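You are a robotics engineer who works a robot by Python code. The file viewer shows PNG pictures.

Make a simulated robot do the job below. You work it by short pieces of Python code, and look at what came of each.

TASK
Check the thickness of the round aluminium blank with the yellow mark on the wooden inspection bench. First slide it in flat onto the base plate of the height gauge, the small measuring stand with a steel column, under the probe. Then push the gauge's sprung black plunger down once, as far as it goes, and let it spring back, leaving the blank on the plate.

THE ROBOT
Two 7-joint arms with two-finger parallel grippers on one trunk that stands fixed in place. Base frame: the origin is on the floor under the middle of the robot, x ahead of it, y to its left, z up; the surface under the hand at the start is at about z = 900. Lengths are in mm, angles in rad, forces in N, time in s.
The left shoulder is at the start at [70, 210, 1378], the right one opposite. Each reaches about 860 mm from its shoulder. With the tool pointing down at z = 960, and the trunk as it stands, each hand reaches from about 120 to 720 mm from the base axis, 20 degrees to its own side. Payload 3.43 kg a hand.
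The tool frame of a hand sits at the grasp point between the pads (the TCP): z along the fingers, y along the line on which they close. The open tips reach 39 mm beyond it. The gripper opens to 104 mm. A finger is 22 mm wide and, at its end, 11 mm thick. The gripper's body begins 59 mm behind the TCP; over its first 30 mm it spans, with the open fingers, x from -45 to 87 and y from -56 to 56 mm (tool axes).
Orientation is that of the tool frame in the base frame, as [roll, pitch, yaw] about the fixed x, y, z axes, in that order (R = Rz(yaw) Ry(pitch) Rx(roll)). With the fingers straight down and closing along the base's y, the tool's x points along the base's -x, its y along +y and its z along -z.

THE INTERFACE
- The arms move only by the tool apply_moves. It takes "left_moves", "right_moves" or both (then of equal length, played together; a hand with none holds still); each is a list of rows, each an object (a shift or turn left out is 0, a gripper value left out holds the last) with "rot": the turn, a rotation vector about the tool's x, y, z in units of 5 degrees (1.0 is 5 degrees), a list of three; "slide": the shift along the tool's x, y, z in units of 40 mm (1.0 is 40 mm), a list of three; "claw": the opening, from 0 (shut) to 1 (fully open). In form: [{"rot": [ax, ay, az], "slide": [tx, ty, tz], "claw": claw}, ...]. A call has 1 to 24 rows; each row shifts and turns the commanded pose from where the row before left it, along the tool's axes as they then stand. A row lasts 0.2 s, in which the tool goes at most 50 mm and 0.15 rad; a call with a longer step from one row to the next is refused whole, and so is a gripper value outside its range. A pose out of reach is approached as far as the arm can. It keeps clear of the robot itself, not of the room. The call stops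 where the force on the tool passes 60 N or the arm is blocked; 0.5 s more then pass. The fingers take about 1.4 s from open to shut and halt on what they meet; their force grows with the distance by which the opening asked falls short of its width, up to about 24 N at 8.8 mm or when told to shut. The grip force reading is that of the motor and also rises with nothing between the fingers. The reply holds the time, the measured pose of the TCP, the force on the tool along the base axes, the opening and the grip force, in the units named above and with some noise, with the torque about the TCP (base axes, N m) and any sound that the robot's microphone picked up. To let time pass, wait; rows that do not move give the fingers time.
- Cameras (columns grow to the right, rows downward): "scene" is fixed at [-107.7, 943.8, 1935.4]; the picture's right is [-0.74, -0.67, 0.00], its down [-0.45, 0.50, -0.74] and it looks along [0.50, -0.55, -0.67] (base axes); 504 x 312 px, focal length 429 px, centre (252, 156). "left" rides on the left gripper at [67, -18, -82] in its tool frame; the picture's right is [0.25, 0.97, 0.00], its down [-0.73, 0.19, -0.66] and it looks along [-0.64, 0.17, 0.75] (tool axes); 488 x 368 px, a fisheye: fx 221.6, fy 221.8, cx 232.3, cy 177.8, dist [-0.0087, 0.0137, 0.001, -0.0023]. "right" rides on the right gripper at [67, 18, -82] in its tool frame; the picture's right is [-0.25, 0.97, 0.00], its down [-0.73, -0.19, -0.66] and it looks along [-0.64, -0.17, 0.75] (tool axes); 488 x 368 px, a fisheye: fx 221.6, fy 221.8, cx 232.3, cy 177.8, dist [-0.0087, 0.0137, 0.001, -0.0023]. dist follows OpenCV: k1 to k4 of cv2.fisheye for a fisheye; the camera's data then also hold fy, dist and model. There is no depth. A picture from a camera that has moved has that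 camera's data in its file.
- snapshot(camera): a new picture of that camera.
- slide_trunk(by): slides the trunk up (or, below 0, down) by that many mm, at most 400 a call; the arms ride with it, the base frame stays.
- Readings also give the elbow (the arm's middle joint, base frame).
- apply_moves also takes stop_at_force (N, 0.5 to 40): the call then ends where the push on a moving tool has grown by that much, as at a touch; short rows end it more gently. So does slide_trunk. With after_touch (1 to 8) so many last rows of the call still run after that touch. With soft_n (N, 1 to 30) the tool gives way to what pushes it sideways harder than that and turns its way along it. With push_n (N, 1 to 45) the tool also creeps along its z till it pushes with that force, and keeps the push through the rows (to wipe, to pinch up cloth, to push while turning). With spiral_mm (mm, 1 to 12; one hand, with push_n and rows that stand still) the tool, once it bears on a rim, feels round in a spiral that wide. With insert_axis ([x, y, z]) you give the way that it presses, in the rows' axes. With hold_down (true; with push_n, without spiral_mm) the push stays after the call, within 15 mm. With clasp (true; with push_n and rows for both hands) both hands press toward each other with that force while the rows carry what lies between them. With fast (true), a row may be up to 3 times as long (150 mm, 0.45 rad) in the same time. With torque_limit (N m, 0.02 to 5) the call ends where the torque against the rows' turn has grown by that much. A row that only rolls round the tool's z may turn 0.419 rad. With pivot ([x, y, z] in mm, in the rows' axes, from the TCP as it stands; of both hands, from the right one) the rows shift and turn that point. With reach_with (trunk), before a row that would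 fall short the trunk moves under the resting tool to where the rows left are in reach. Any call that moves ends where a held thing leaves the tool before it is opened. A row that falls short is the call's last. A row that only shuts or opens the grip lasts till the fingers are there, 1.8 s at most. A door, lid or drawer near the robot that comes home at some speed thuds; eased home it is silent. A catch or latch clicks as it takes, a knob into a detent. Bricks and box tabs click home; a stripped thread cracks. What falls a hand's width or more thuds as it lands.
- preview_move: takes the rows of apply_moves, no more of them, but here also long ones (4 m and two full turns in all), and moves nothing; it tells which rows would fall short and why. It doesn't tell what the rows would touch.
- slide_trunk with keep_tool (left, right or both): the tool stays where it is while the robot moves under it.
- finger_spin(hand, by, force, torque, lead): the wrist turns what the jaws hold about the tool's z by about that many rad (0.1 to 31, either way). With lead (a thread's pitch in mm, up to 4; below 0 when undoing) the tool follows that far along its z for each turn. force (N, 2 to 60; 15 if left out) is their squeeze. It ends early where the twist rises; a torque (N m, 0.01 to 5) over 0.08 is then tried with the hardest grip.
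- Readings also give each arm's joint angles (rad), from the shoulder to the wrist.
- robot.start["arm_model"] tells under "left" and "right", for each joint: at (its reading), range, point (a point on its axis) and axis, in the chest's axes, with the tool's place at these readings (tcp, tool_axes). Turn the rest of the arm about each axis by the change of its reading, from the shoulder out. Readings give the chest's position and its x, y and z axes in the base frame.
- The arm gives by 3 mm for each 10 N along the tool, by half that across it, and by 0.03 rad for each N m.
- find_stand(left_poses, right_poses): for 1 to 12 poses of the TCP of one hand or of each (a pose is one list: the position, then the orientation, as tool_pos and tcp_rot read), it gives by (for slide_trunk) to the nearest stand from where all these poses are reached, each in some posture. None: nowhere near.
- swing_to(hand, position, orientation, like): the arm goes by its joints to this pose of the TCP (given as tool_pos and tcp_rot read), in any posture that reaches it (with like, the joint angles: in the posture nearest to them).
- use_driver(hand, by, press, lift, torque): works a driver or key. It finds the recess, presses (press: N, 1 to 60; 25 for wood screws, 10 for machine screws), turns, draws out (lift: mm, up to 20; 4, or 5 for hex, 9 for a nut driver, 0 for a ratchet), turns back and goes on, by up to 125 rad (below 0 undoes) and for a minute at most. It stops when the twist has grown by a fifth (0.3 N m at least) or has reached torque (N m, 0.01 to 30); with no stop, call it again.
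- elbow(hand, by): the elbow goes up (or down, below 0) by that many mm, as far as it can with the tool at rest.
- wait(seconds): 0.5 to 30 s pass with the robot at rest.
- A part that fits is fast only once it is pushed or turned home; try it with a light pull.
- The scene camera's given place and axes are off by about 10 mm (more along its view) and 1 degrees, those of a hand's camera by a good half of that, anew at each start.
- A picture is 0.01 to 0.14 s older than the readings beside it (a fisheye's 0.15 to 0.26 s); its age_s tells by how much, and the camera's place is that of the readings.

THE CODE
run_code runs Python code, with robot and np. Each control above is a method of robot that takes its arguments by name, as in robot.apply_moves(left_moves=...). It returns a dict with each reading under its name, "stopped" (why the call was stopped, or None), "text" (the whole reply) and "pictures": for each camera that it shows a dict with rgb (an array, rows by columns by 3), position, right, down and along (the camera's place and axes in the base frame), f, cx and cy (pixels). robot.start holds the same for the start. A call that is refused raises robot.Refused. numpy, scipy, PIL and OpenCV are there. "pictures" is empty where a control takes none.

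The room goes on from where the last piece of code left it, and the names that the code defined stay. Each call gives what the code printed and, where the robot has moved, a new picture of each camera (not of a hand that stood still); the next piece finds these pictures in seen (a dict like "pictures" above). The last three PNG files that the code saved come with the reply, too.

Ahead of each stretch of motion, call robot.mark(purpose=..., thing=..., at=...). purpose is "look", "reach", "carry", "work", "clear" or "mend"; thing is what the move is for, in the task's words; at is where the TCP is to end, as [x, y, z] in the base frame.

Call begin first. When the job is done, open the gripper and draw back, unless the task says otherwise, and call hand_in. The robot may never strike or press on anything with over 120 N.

Request:
begin()

```text
The code runs in /workdir/runs/start0.
time_s: 0.0
left_tool_pos: [323.1, 366.0, 1398.6]
left_tcp_rot: [-3.14, 0.0, -3.141]
left_wrist_force: [-0.6, -0.5, -0.4]
left_wrist_torque: [0.03, 0.02, 0.01]
left_gripper_width: 104.0
left_grip_force: 0.0
left_joint angles: [0.056, 2.414, 0.377, 2.114, -1.354, 0.911, 2.367]
left_elbow: [83.6, 436.9, 1651.0]
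right_tool_pos: [445.0, 29.2, 1360.1]
right_tcp_rot: [-3.14, -0.002, -3.141]
right_wrist_force: [-0.6, -0.4, -0.1]
right_wrist_torque: [0.02, -0.03, 0.01]
right_gripper_width: 103.8
right_grip_force: 0.0
right_joint angles: [2.536, -0.016, -2.089, 1.648, -0.939, 0.922, -3.004]
right_elbow: [284.8, -175.5, 1659.5]
trunk travel left (down, up): [-873.0, 67.0]
chest position: [4.2, 1.6, 1377.4]
chest axes: [[1.0, 0.0, -0.0027], [0.0, 1.0, -0.0017], [0.0027, 0.0017, 1.0]]
at 0 s; pictures: scene, right, left
```

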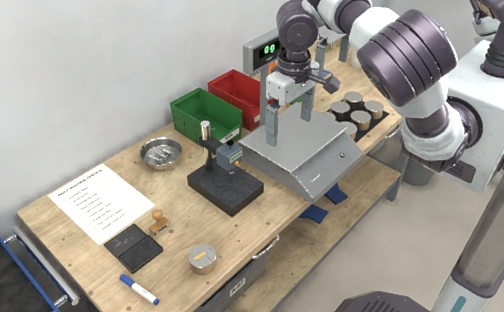

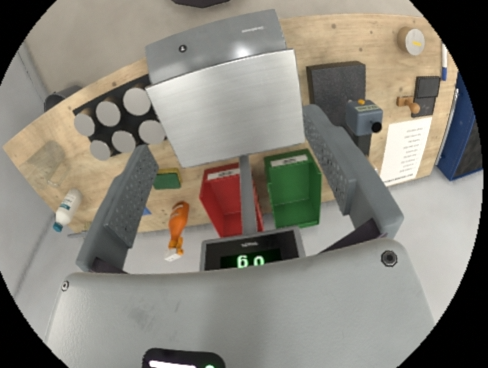

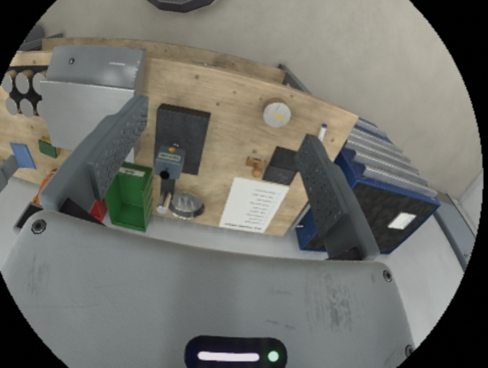

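```python
from PIL import Image
import cv2
print(robot.start.keys())
P=robot.start['pictures']
for k,v in P.items():
    print(k,{a:b for a,b in v.items() if a!='rgb'})
def zoom(pic,box,s,name):
    im=Image.fromarray(np.array(pic['rgb']).astype(np.uint8)).crop(box)
    im=im.resize((im.width*s,im.height*s),Image.BICUBIC); im.save(name)
zoom(P['scene'],(150,100,300,290),6,'a.png')
zoom(P['left'],(130,80,330,240),6,'b.png')
zoom(P['right'],(280,10,460,190),6,'c.png')
print(robot.start['arm_model'])
```

```text
dict_keys(['stopped', 'text', 'time_s', 'left_tool_pos', 'left_tcp_rot', 'left_wrist_force', 'left_wrist_torque', 'left_gripper_width', 'left_grip_force', 'left_joint angles', 'left_elbow', 'right_tool_pos', 'right_tcp_rot', 'right_wrist_force', 'right_wrist_torque', 'right_gripper_width', 'right_grip_force', 'right_joint angles', 'right_elbow', 'trunk travel left (down, up)', 'chest position', 'chest axes', 'pictures', 'arm_model'])
scene {'position': array([-107.7,  943.8, 1935.4]), 'right': array([-0.7407, -0.6718,  0.    ]), 'down': array([-0.4494,  0.4955, -0.7433]), 'along': array([ 0.4994, -0.5506, -0.669 ]), 'f': 428.6, 'cx': 252.0, 'cy': 156.0, 'age_s': 0.057}
right {'position': array([ 378.7,   47.2, 1442.2]), 'right': array([ 0.2521,  0.9677, -0.0014]), 'down': array([ 0.7304, -0.1894,  0.6562]), 'along': array([ 0.6347, -0.1665, -0.7546]), 'f': 221.6, 'cx': 232.3, 'cy': 177.8, 'fy': 221.8, 'dist': array([-0.0087,  0.0137,  0.001 , -0.0023]), 'model': 'fisheye', 'age_s': 0.229}
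left {'position': array([ 255.5,  350. , 1481.3]), 'right': array([-2.530e-01,  9.675e-01, -4.000e-04]), 'down': array([0.7302, 0.1913, 0.656 ]), 'along': array([ 0.6348,  0.1656, -0.7548]), 'f': 221.6, 'cx': 232.3, 'cy': 177.8, 'fy': 221.8, 'dist': array([-0.0087,  0.0137,  0.001 , -0.0023]), 'model': 'fisheye', 'age_s': 0.199}
{'left': {'at': [0.05585, 2.41327, 0.37769, 2.11324, -1.35472, 0.91141, 2.36719], 'range': [[-1.15192, 2.96706], [-0.40143, 2.56563], [-2.56563, 2.56563], [0.03491, 2.51327], [-1.46608, 1.46608], [-2.00713, 2.00713], [-3.00197, 3.00197]], 'point': [[66.2, 136.5, 0.7], [66.2, 207.1, 0.8], [61.6, 277.9, 80.3], [78.4, 434.7, 274.8], [271.2, 318.4, 270.1], [314.2, 360.4, 223.9], [314.4, 360.6, 168.9]], 'axis': [[0.0, -1.0, -0.0017], [0.9983, -0.0001, 0.0585], [0.0437, -0.6643, -0.7462], [0.4044, 0.6947, -0.5949], [-0.4342, -0.4267, -0.7934], [-0.6996, 0.7146, -0.0014], [-0.0046, -0.0025, 1.0]], 'slides': [False, False, False, False, False, False, False], 'tcp': [315.1, 360.9, 24.5], 'tool_axes': [[-1.0, -0.0003, -0.0046], [-0.0004, 1.0, 0.0025], [0.0046, 0.0025, -1.0]]}, 'right': {'at': [2.53666, -0.01641, -2.08951, 1.64742, -0.93934, 0.92118, -3.00336], 'range': [[-1.15192, 2.96706], [-0.40143, 2.56563], [-2.56563, 2.56563], [0.03491, 2.51327], [-1.46608, 1.46608], [-2.00713, 2.00713], [-3.00197, 3.00197]], 'point': [[66.2, -141.2, 0.2], [66.2, -211.9, 0.1], [126.6, -210.3, 87.8], [279.5, -180.3, 283.9], [377.0, 15.3, 229.2], [436.9, 23.7, 183.7], [437.2, 23.8, 128.7]], 'axis': [[0.0, -1.0, -0.0017], [0.8241, 0.001, -0.5665], [0.5664, 0.015, 0.824], [-0.7202, 0.4949, 0.4861], [0.5955, 0.0815, 0.7992], [-0.1378, 0.9905, 0.0017], [0.0045, 0.0023, -1.0]], 'slides': [False, False, False, False, False, False, False], 'tcp': [437.8, 24.1, -15.8], 'tool_axes':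 [[-1.0, 0.0, -0.0045], [0.0, 1.0, 0.0023], [0.0045, 0.0023, -1.0]]}}
at 0 s; pictures: a.png, b.png, c.png
```

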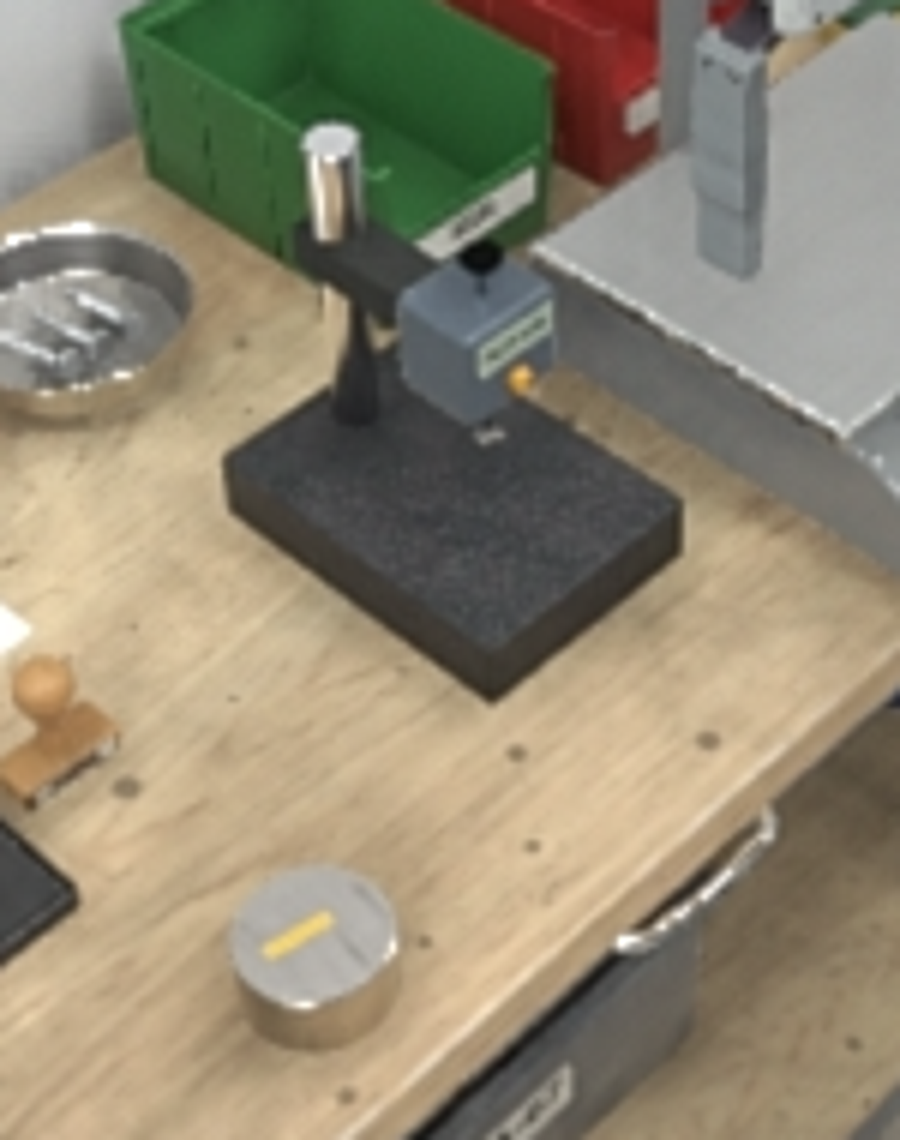

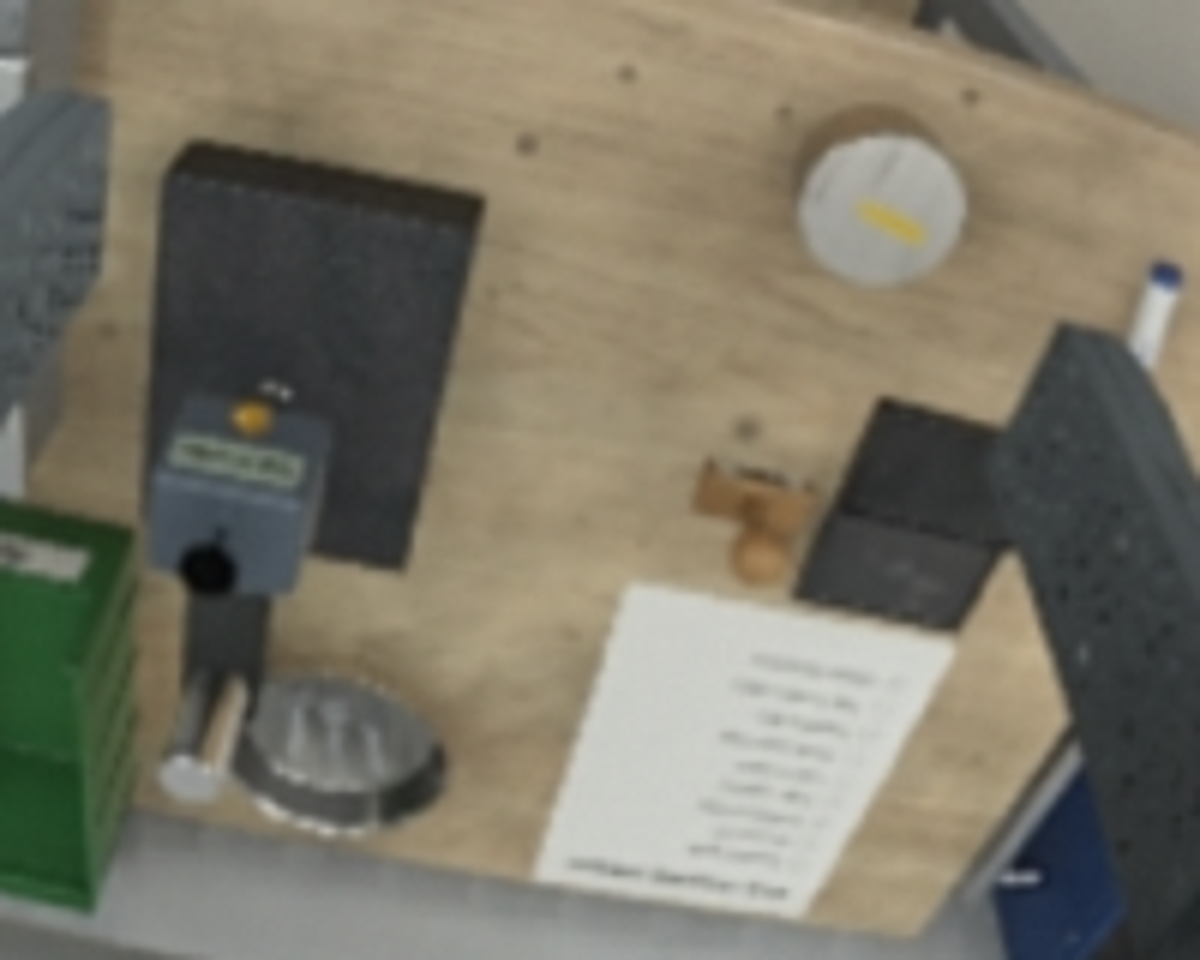

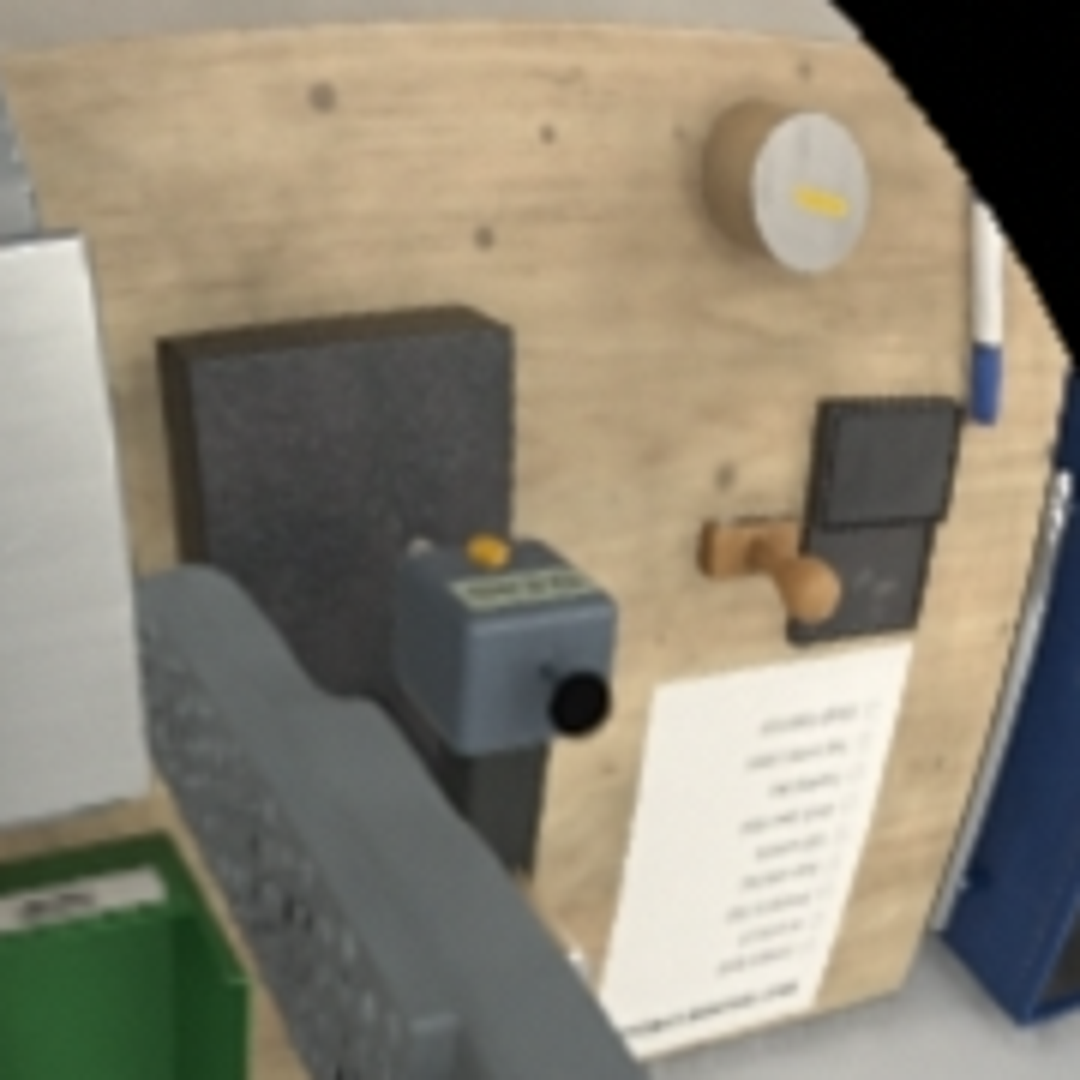

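```python
from scipy.spatial.transform import Rotation as Rot
from scipy.optimize import least_squares
def ray(pic,u,v):
    if pic.get('model')=='fisheye':
        K=np.array([[pic['f'],0,pic['cx']],[0,pic['fy'],pic['cy']],[0,0,1]])
        x=(u-pic['cx'])/pic['f']; y=(v-pic['cy'])/pic['fy']
        td=np.hypot(x,y); k=pic['dist']; t=td
        for i in range(30):
            t=td/(1+k[0]*t**2+k[1]*t**4+k[2]*t**6+k[3]*t**8)
        d=np.array([x/td*np.sin(t),y/td*np.sin(t),np.cos(t)])
    else:
        d=np.array([(u-pic['cx'])/pic['f'],(v-pic['cy'])/pic['f'],1]); d/=np.linalg.norm(d)
    M=np.array([pic['right'],pic['down'],pic['along']]).T
    d=M@d
    return np.array(pic['position'],float),d/np.linalg.norm(d)
def proj(pic,p):
    M=np.array([pic['right'],pic['down'],pic['along']])
    q=(np.atleast_2d(p)-pic['position'])@M.T
    if pic.get('model')=='fisheye':
        r=np.hypot(q[:,0],q[:,1]); t=np.arctan2(r,q[:,2]); k=pic['dist']
        td=t*(1+k[0]*t**2+k[1]*t**4+k[2]*t**6+k[3]*t**8)
        o=np.c_[pic['cx']+pic['f']*td*q[:,0]/r,pic['cy']+pic['fy']*td*q[:,1]/r]
    else:
        o=np.c_[pic['cx']+pic['f']*q[:,0]/q[:,2],pic['cy']+pic['f']*q[:,1]/q[:,2]]
    return o[0] if np.ndim(p)==1 else o
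def tri(obs):
    A=np.zeros((3,3));b=np.zeros(3);rs=[]
    for pic,u,v in obs:
        o,d=ray(pic,u,v);Mx=np.eye(3)-np.outer(d,d);A+=Mx;b+=Mx@o;rs.append((o,d))
    p=np.linalg.solve(A,b)
    return p.round(1),[round(float(np.linalg.norm(np.cross(p-o,d))),1) for o,d in rs]
def onz(pic,u,v,z):
    o,d=ray(pic,u,v);return (o+d*(z-o[2])/d[2]).round(1)
S=lambda x,y:(P['scene'],150+x/6-.5,100+y/6-.5)
L=lambda x,y:(P['left'],130+x/6-.5,80+y/6-.5)
R=lambda x,y:(P['right'],280+x/6-.5,10+y/6-.5)
pts={
'blank top':[S(315,935),L(883,209),R(811,191)],
'mark':[S(298,936),L(892,222),R(822,202)],
'plunger':[S(482,254),L(208,570),R(580,706)],
'orange':[S(521,379),L(252,417),R(488,550)],
'plate FL top':[S(493,652),L(477,229),R(513,329)],
'plate FR top':[S(683,503),L(166,178),R(189,362)],
'plate FL bot':[S(493,702),L(486,198),R(467,306)],
'plate FR bot':[S(682,548),L(189,143),R(157,339)],
'plate BL top':[S(225,459),L(405,570)],
'column top':[S(332,138),L(190,778)],
'probe':[S(489,435),L(277,391),R(418,548)],
'knot1':[S(516,752),L(527,144),R(484,237)],
'knot2':[S(532,846),L(627,73),R(547,133)],
'knot3':[S(125,788),L(747,429),R(725,475)],
'knot4':[S(346,1096),L(970,97),R(804,69)],
'stamp':[S(43,685),L(760,556),R(812,590)],
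}
for k,v in pts.items(): print(k,tri(v), tri(v[1:])[0] if len(v)>2 else '')
```

```text
blank top (array([466.7, 521.9, 932.9]), [3.8, 7.2, 5.0]) [473.1 535.9 911.9]
mark (array([471.3, 528. , 934.1]), [3.7, 7.1, 4.9]) [477.8 542.  913.4]
plunger (array([ 596.1,  272.7, 1114.9]), [5.6, 8.0, 4.2]) [ 606.8  278.3 1101.7]
orange (array([ 571.7,  273. , 1046.6]), [5.6, 7.8, 4.3]) [ 581.7  278.5 1031.1]
plate FL top (array([523.9, 347. , 937.7]), [5.2, 7.7, 5.2]) [532.5 354.9 917.7]
plate FR top (array([525.9, 200.3, 934.8]), [6.9, 8.3, 3.7]) [535.  203.5 916.3]
plate FL bot (array([524.9, 347.5, 897.7]), [5.1, 8.1, 4.7]) [533.7 355.7 875.3]
plate FR bot (array([525.2, 199.4, 897.1]), [6.5, 9.0, 4.1]) [534.7 202.7 873.6]
plate BL top (array([709. , 354.9, 961. ]), [1.0, 1.0]) 
column top (array([ 681.8,  282.3, 1147.2]), [3.9, 3.9]) 
probe (array([595.8, 273.3, 990.4]), [5.6, 8.6, 4.3]) [607.3 279.2 970.6]
knot1 (array([494.9, 360.6, 893.3]), [4.8, 7.9, 4.6]) [502.3 369.1 870.9]
knot2 (array([448.5, 397.4, 892.9]), [4.5, 7.4, 4.5]) [454.  406.5 871.7]
knot3 (array([623.6, 509.7, 893.7]), [3.9, 7.8, 5.1]) [635.5 523.6 870.4]
knot4 (array([413.8, 554.7, 893.1]), [3.3, 7.0, 4.9]) [417.8 569.6 870.6]
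stamp (array([657.8, 522.9, 958.1]), [3.9, 7.6, 4.8]) [670.9 537.2 937.6]
at 0 s; pictures: none, as the robot has not moved
```

```python
def avg(cam,n=6):
    ps=[robot.snapshot(camera=cam)['pictures'][cam] for i in range(n)]
    p=dict(ps[-1]); p['rgb']=np.mean([np.array(q['rgb'],float) for q in ps],0)
    for k in ('position','right','down','along'): p[k]=np.mean([q[k] for q in ps],0)
    return p
A0={c:avg(c) for c in ('scene','left','right')}
r=robot.snapshot(camera='left'); print(r['text'], r.keys())
for c in A0: print(c,A0[c]['position'],A0[c]['along'])
zoom(A0['scene'],(230,0,420,170),6,'a.png')
zoom(A0['scene'],(0,0,504,312),3,'b.png')
zoom(A0['left'],(0,0,488,368),3,'c.png')
```

```text
taken dict_keys(['stopped', 'text', 'taken', 'pictures'])
scene [-107.7  943.8 1935.4] [ 0.4994 -0.5506 -0.669 ]
left [ 255.5  350.  1481.3] [ 0.6348  0.1656 -0.7548]
right [ 378.7   47.2 1442.2] [ 0.6347 -0.1665 -0.7546]
at 0 s; pictures: a.png, b.png, c.png
```

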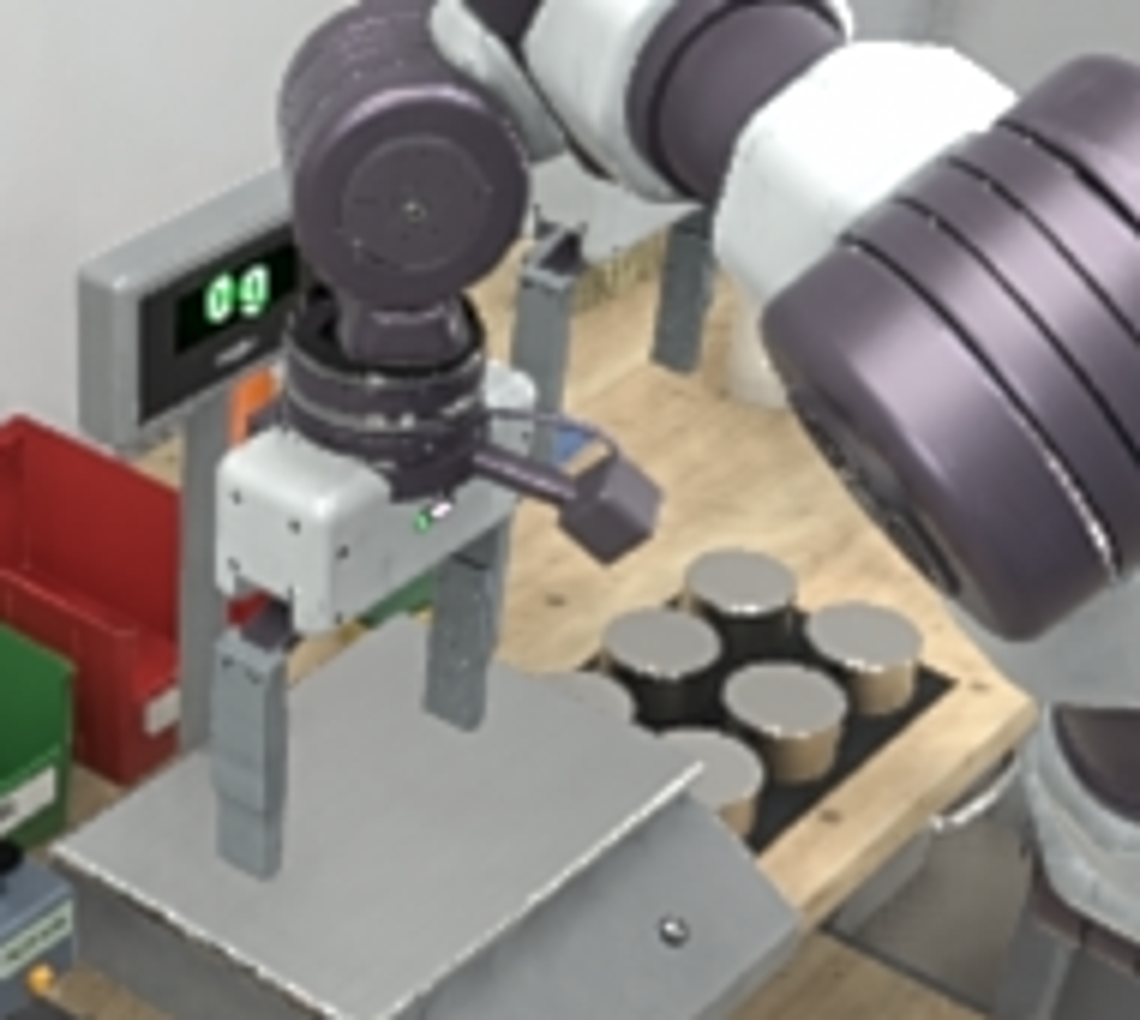

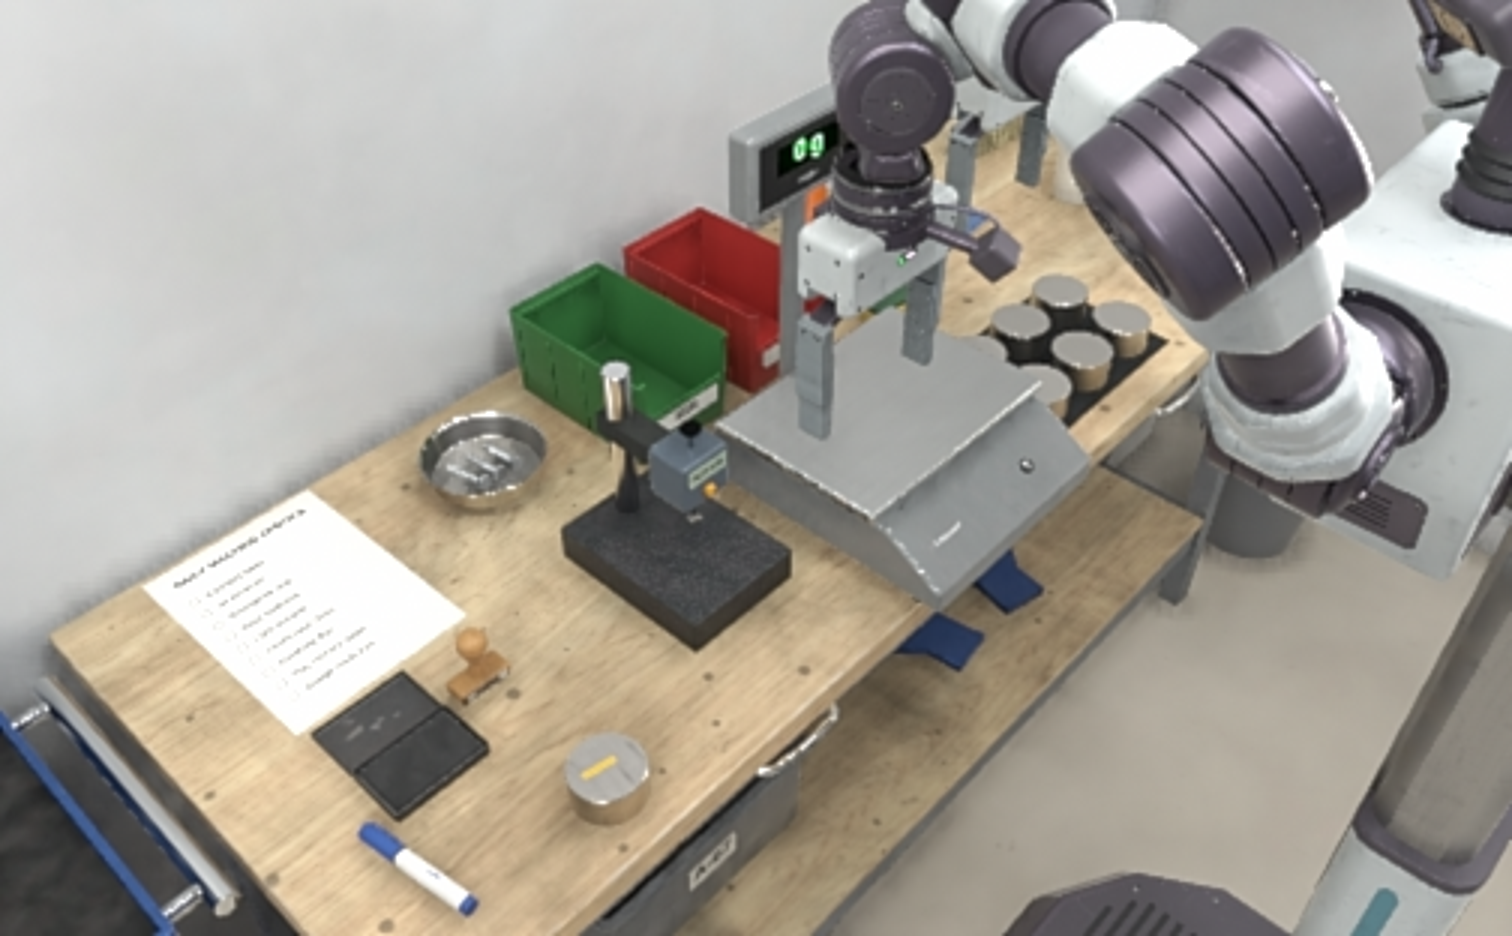

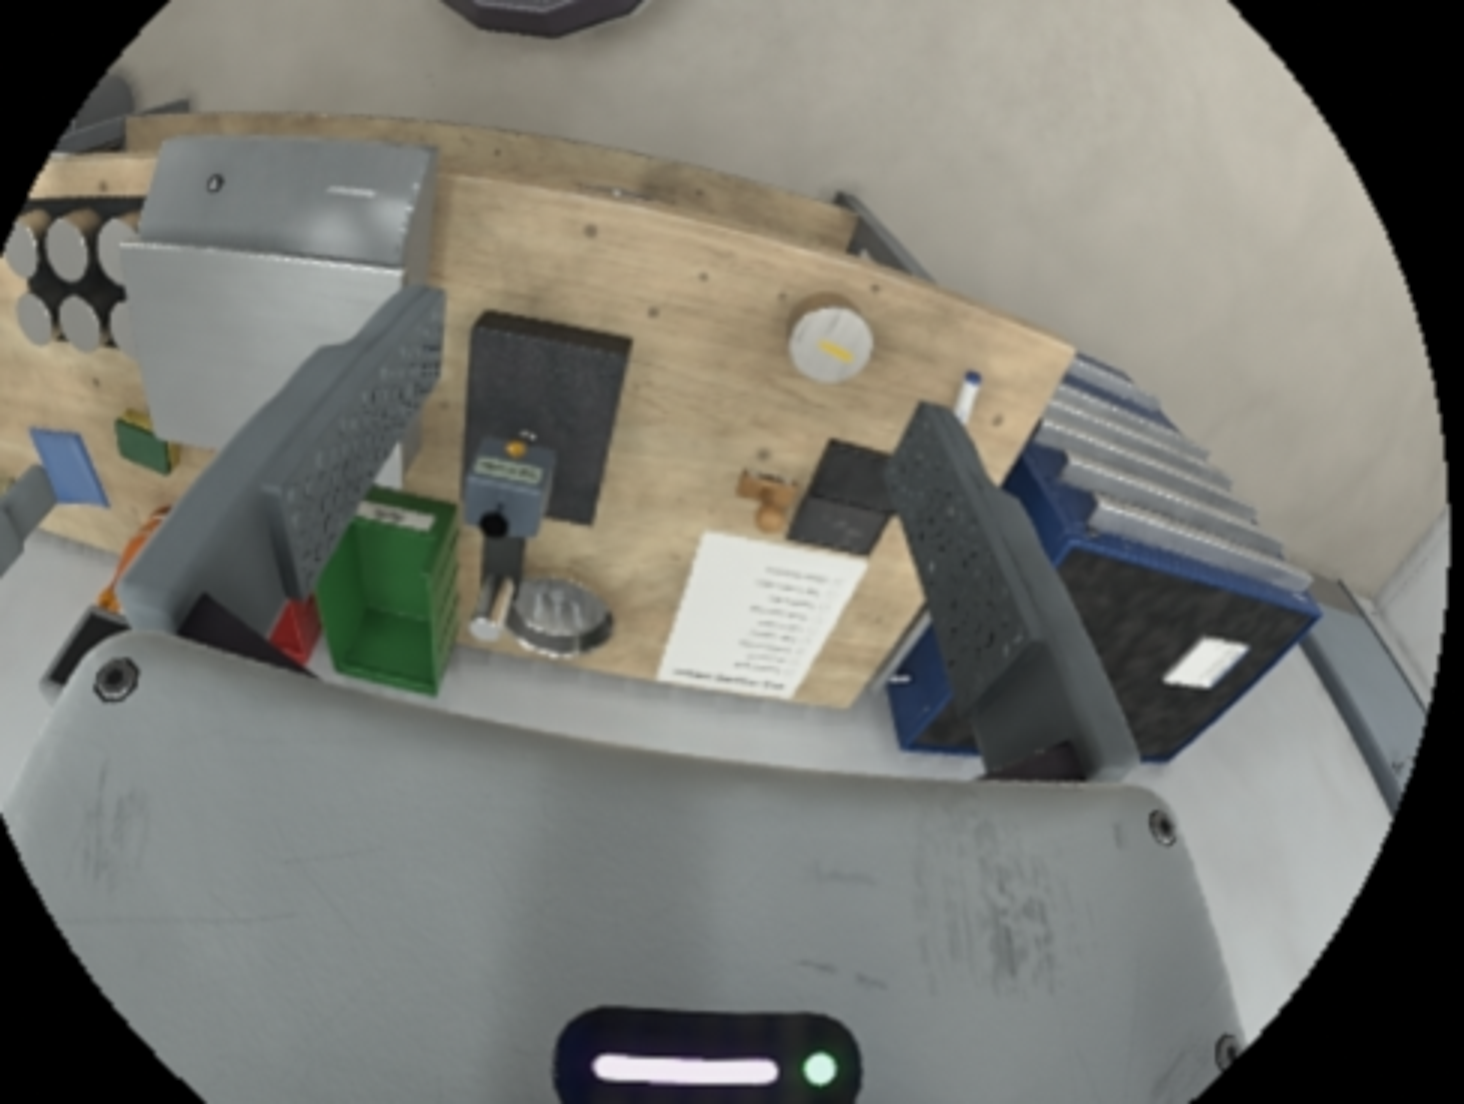

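```python
from PIL import ImageDraw
def RM(rpy): return Rot.from_euler('xyz',rpy).as_matrix()
st=robot.start
def tips(pos,Rm,w):
    out=[]
    for sy in (-1,1):
        for sx in (-1,1):
            for t in (0,11):
                out.append(np.array(pos)+Rm@np.array([11*sx,sy*(w/2+t),39]))
    return np.array(out)
def over(pic,box,s,name,pts=None,lines=None,gain=1.0):
    a=np.clip(255*(np.array(pic['rgb'],float)/255)**(1/gain),0,255)
    im=Image.fromarray(a.astype(np.uint8)).crop(box)
    im=im.resize((im.width*s,im.height*s),Image.BICUBIC); d=ImageDraw.Draw(im)
    f=lambda p:[((u-box[0]+.5)*s,(v-box[1]+.5)*s) for u,v in proj(pic,np.atleast_2d(p))]
    if pts is not None:
        for x,y in f(pts): d.ellipse((x-3,y-3,x+3,y+3),outline=(255,0,0))
    for l in (lines or []): d.line(f(l),fill=(0,255,255))
    im.save(name)
TL=tips(st['left_tool_pos'],RM(st['left_tcp_rot']),104); TR=tips(st['right_tool_pos'],RM(st['right_tcp_rot']),104)
over(A0['scene'],(255,30,365,160),9,'a.png',np.r_[TL,TR])
over(A0['left'],(100,70,350,190),6,'b.png',TL)
over(A0['right'],(110,80,360,200),6,'c.png',TR)

am=st['arm_model']['left']
def fk(q,state=st):
    Rr=np.eye(3);t=np.zeros(3);pts=[]
    for i in range(7):
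        p=np.array(am['point'][i]);a=np.array(am['axis'][i]);a=a/np.linalg.norm(a)
        pts.append(Rr@p+t)
        Ri=Rot.from_rotvec(a*(q[i]-am['at'][i])).as_matrix()
        t=Rr@(p-Ri@p)+t;Rr=Rr@Ri
    C=np.array(state['chest axes']).T;c=np.array(state['chest position'])
    return C@(Rr@np.array(am['tcp'])+t)+c, C@Rr@np.array(am['tool_axes']).T,[C@p+c for p in pts]
print(fk(st['left_joint angles'])[:2])
def ori(th,psi):
    th=np.radians(th);psi=np.radians(psi)
    z=np.array([np.cos(th)*np.cos(psi),np.cos(th)*np.sin(psi),-np.sin(th)]);x=np.array([np.sin(th)*np.cos(psi),np.sin(th)*np.sin(psi),np.cos(th)])
    return np.array([x,np.cross(z,x),z]).T
lo,hi=np.array(am['range']).T
def ik(p,Rm,q0,w=0.02,state=st):
    def f(q):
        a,b,_=fk(q,state); return np.r_[(a-p)/100,Rot.from_matrix(b@Rm.T).as_rotvec()*2,w*(q-q0)]
    s=least_squares(f,np.clip(q0,lo+.11,hi-.11),bounds=(lo+.1,hi-.1)); return s.x,np.linalg.norm(s.fun[:6])
np.set_printoptions(precision=2,suppress=True,linewidth=160)
rng=np.random.default_rng(0)
for p in ([445,522,925],[572,273,965]):
    print(p)
    for i in range(8):
        q,e=ik(np.array(p),ori(28,0),np.array(st['left_joint angles']) if i==0 else rng.uniform(lo,hi))
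        if e<.02: print(q,round(e,3),fk(q)[2][3])
```

```text
(array([ 319.27993   ,  362.58887645, 1400.3195808 ]), array([[-1.00001282e+00,  2.65385265e-04,  1.66507190e-03],
       [ 3.52257603e-04,  1.00000303e+00,  1.77750215e-03],
       [-1.66368742e-03,  1.77976659e-03, -1.00001583e+00]]))
[445, 522, 925]
[-0.24  1.19 -0.62  1.51  0.39 -0.04 -1.92] 0.002 [  59.2   531.88 1227.82]
[-0.1   0.34  0.88  1.43 -0.97 -0.29 -2.9 ] 0.001 [  57.69  349.35 1050.43]
[-0.42  0.94 -0.04  1.53 -0.01  0.   -2.2 ] 0.001 [  12.76  494.92 1173.26]
[-0.34  0.63  0.41  1.5  -0.49 -0.06 -2.54] 0.0 [   4.36  427.34 1104.06]
[-0.37  0.69  0.32  1.51 -0.39 -0.04 -2.47] 0.0 [   1.45  442.69 1117.82]
[572, 273, 965]
[ 0.81  0.91 -1.72  1.76  0.57 -0.8  -1.91] 0.001 [ 241.93  470.72 1207.52]
[ 0.55  0.89 -1.32  1.77  0.47 -0.75 -2.07] 0.0 [ 204.77  466.4  1171.35]
[ 0.04  0.49 -0.32  1.78  0.06 -0.67 -2.61] 0.0 [ 110.49  366.42 1060.58]
[ 0.76  0.91 -1.64  1.76  0.55 -0.79 -1.94] 0.002 [ 234.48  470.86 1200.53]
[ 0.32  0.81 -0.96  1.77  0.35 -0.71 -2.23] 0.003 [ 169.56  449.87 1134.7 ]
at 0 s; pictures: a.png, b.png, c.png
```

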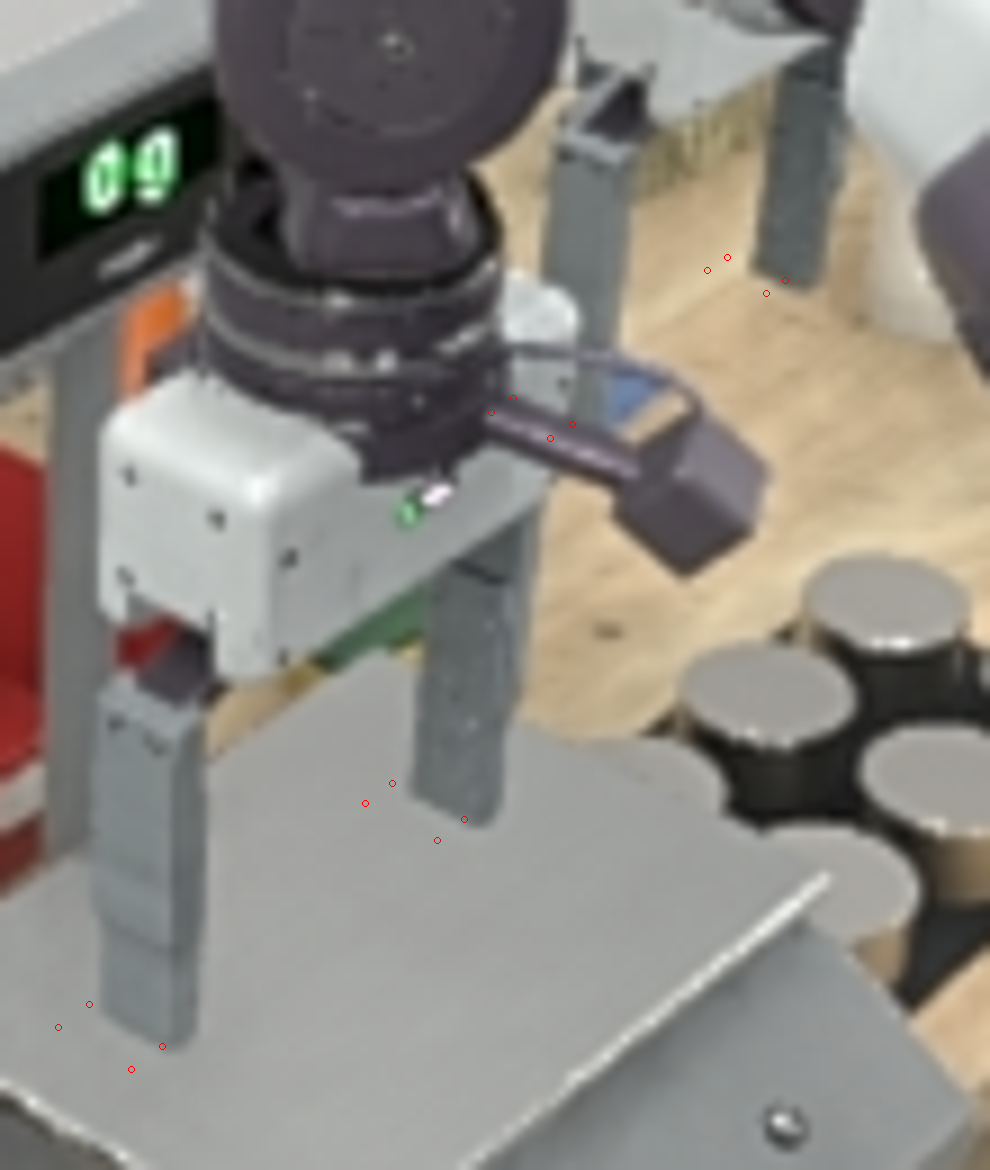

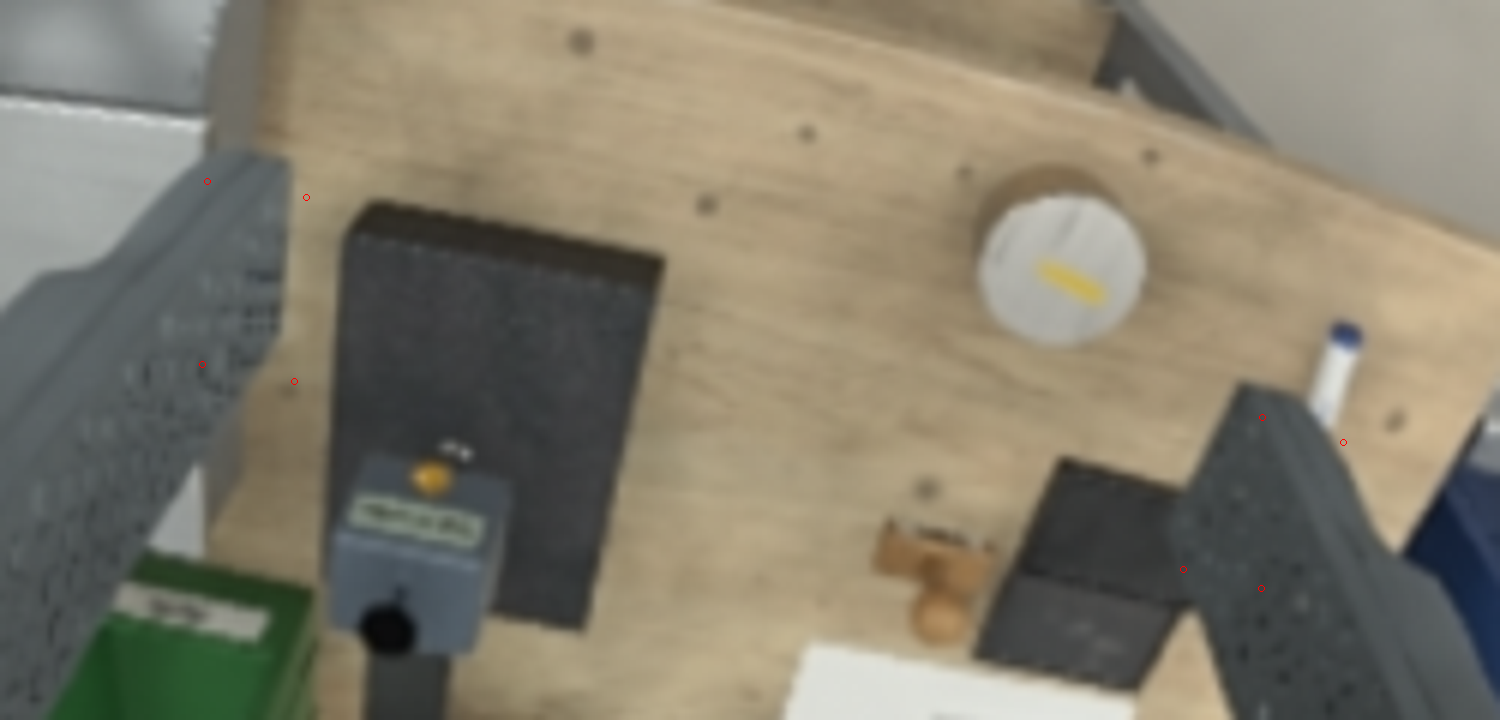

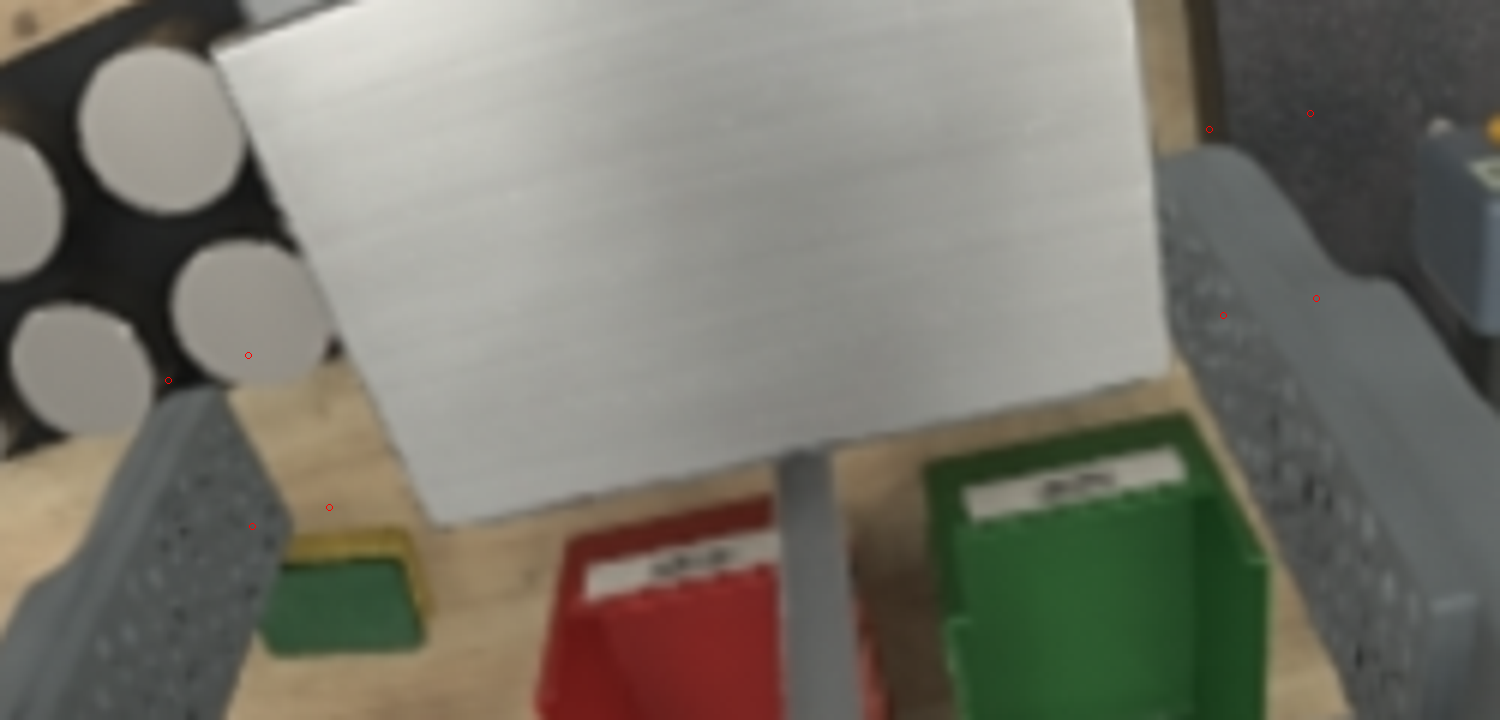

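```python
def corr(pic,c):
    M=np.array([pic['right'],pic['down'],pic['along']]).T
    p=dict(pic);p['position']=np.array(pic['position'])+M@c[:3]
    M2=M@Rot.from_rotvec(np.radians(c[3:6])).as_matrix()
    p['right'],p['down'],p['along']=M2.T;return p
views={'S0':('scene',A0['scene']),'L0':('left',A0['left']),'R0':('right',A0['right'])}
nm={id(P['scene']):'S0',id(P['left']):'L0',id(P['right']):'R0'}
obs={k:[(nm[id(p)],u,v) for p,u,v in o] for k,o in pts.items()}
def px(view,box,s,x,y): return (view,box[0]+x/s-.5,box[1]+y/s-.5)
obs['knot5']=[px('S0',(150,100),6,708,740),px('L0',(100,70),6,581,41),px('R0',(280,10),6,321,97)]
obs['paper1']=[px('S0',(0,0),3,466,614),px('L0',(130,80),6,630,584),px('R0',(280,10),6,655,687)]
obs['paper2']=[px('S0',(0,0),3,298,735),px('L0',(130,80),6,957,641),px('R0',(280,10),6,912,641)]
obs['paper3']=[px('S0',(0,0),3,143,584),px('L0',(130,80),6,804,916),px('R0',(280,10),6,813,1008)]
obs['scale1']=[px('S0',(230,0),6,702,764),px('L0',(0,0),3,121,243),px('R0',(110,80),6,212,50)]
ontable=['knot1','knot2','knot3','knot4','knot5','paper1','paper2','paper3']
def tp(side,x,y,z,s=st): return np.array(s[side+'_tool_pos'])+RM(s[side+'_tcp_rot'])@np.array([x,y,z])
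known=[(tp('left',10.5,-52,39),px('L0',(100,70),6,294,160)),(tp('left',-10.5,-52,39),px('L0',(100,70),6,281,338)),
(tp('left',10.5,52,39),px('L0',(100,70),6,1240,381)),(tp('left',-10.5,52,39),px('L0',(100,70),6,1166,530)),
(tp('right',10.5,-52,39),px('R0',(110,80),6,220,387)),(tp('right',-10.5,-52,39),px('R0',(110,80),6,296,528)),
(tp('right',10.5,52,39),px('R0',(110,80),6,1156,162)),(tp('right',-10.5,52,39),px('R0',(110,80),6,1170,340)),
(tp('left',10.5,62,39),px('S0',(255,30),9,173,1056)),(tp('left',-10.5,62,39),px('S0',(255,30),9,103,1014)),
(tp('left',10.5,-52,39),px('S0',(255,30),9,478,831)),(tp('left',-10.5,-52,39),px('S0',(255,30),9,411,795)),
(tp('right',10.5,-52,39),px('S0',(255,30),9,808,295)),(tp('right',-10.5,-52,39),px('S0',(255,30),9,752,270))]
def BA(verbose=True):
    cams=['scene','left','right'];vs=list(views);ks=[k for k in obs if len(obs[k])>1]
    x0=np.r_[np.zeros(18+6*len(vs)),900,np.concatenate([tri([(views[v][1],a,b) for v,a,b in obs[k]])[0] for k in ks])]
    n0=18+6*len(vs)
    def un(x):
        C={c:x[6*i:6*i+6] for i,c in enumerate(cams)}
        V={v:corr(views[v][1],C[views[v][0]]+x[18+6*i:24+6*i]) for i,v in enumerate(vs)}
        return C,V,x[n0],dict(zip(ks,x[n0+1:].reshape(-1,3)))
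    def f(x):
        C,V,zt,X=un(x);r=[C['scene']/[8,8,12,.8,.8,.8],C['left']/[4,4,5,.5,.5,.5],C['right']/[4,4,5,.5,.5,.5]]
        r.append((x[18:n0].reshape(-1,6)/[.3,.3,.3,.08,.08,.08]).ravel())
        for k in ks:
            for v,a,b in obs[k]: r.append((proj(V[v],X[k])-[a,b])/.4)
            if k in ontable: r.append([(X[k][2]-zt)/.5])
        for p,(v,a,b) in known: r.append((proj(V[v],p)-[a,b])/(.6 if v[0]=='S' else 1.2))
        return np.concatenate(r)
    s=least_squares(f,x0,loss='soft_l1');C,V,zt,X=un(s.x)
    if verbose:
        print(C,'table',zt,'cost',s.cost)
        for k in ks: print(k,X[k].round(1),[(v,round(float(np.linalg.norm(proj(V[v],X[k])-[a,b])),1)) for v,a,b in obs[k]])
        print([ (proj(V[v],p)-[a,b]).round(1) for p,(v,a,b) in known])
    return C,V,zt,X
C,V,zt,X=BA()
def circ(c,r,z=None):
    t=np.linspace(0,2*np.pi,60);return np.c_[c[0]+r*np.cos(t),c[1]+r*np.sin(t),np.full(60,c[2] if z is None else z)]
b=X['blank top']
ls=[circ(b,40),circ(b,40,zt)]
over(V['S0'],(150,100,300,290),6,'a.png',np.array(list(X.values())),ls)
over(V['L0'],(130,80,330,240),6,'b.png',np.array(list(X.values())),ls)
print('edge',onz(V['L0'],900/3,274/3,zt),onz(V['L0'],500/3,180/3,zt),'marker',onz(V['L0'],973/3,378/3,zt+8))
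```

```text
{'scene': array([-5.97,  1.07, -3.17, -0.14, -0.22, -0.63]), 'left': array([ 3.54,  5.36, -1.1 ,  0.25, -0.5 , -0.23]), 'right': array([ 4.34, -2.74, -2.91, -0.11,  0.24,  0.14])} table 891.7268567306265 cost 13.951634084402256
blank top [468.2 528.1 931.1] [('S0', 0.2), ('L0', 0.2), ('R0', 0.1)]
mark [472.8 534.3 932.3] [('S0', 0.2), ('L0', 0.1), ('R0', 0.1)]
plunger [ 599.5  279.  1114. ] [('S0', 0.1), ('L0', 0.2), ('R0', 0.0)]
orange [ 574.6  278.8 1045.8] [('S0', 0.0), ('L0', 0.0), ('R0', 0.0)]
plate FL top [525.8 352.6 936.9] [('S0', 0.2), ('L0', 0.4), ('R0', 0.7)]
plate FR top [527.6 205.3 935.2] [('S0', 0.4), ('L0', 0.9), ('R0', 0.1)]
plate FL bot [526.9 352.9 896.5] [('S0', 0.1), ('L0', 0.0), ('R0', 0.1)]
plate FR bot [527.1 204.3 897.2] [('S0', 0.1), ('L0', 0.4), ('R0', 0.3)]
plate BL top [734.3 352.6 934.4] [('S0', 0.2), ('L0', 0.2)]
column top [ 708.1  278.2 1127.7] [('S0', 0.3), ('L0', 0.3)]
probe [598.8 279.  988.8] [('S0', 0.4), ('L0', 0.1), ('R0', 0.2)]
knot1 [496.9 366.  891.8] [('S0', 0.2), ('L0', 0.1), ('R0', 0.0)]
knot2 [450.1 402.6 891.8] [('S0', 0.1), ('L0', 0.1), ('R0', 0.0)]
knot3 [625.8 516.4 891.6] [('S0', 0.3), ('L0', 0.2), ('R0', 0.3)]
knot4 [414.8 560.6 891.7] [('S0', 0.0), ('L0', 0.1), ('R0', 0.2)]
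stamp [661.1 530.4 954.9] [('S0', 0.1), ('L0', 0.3), ('R0', 0.2)]
knot5 [430.2 292.5 891.8] [('S0', 0.1), ('L0', 0.1), ('R0', 0.0)]
paper1 [747.  483.1 891.8] [('S0', 0.1), ('L0', 0.3), ('R0', 0.2)]
paper2 [741.1 692.8 891.6] [('S0', 0.2), ('L0', 0.2), ('R0', 0.1)]
paper3 [1040.   698.7  891.8] [('S0', 0.2), ('L0', 0.3), ('R0', 0.3)]
scale1 [ 458.3 -162.3  993.9] [('S0', 0.3), ('L0', 0.1), ('R0', 0.1)]
[array([0.4, 0.6]), array([ 0.7, -0.1]), array([-0.2,  0.1]), array([-0. , -0.2]), array([-0.4,  0.1]), array([-0.1, -0.1]), array([-0. ,  0.1]), array([ 0.3, -0.6]), array([ 0.1, -0.1]), array([0.2, 0. ]), array([-0.1,  0.1]), array([-0.2,  0.1]), array([-0. , -0.5]), array([ 0. , -0.3])]
edge [394.2 580.5 891.7] [398.6 203.7 891.7] marker [469.8 697.1 899.7]
at 0 s; pictures: a.png, b.png
```

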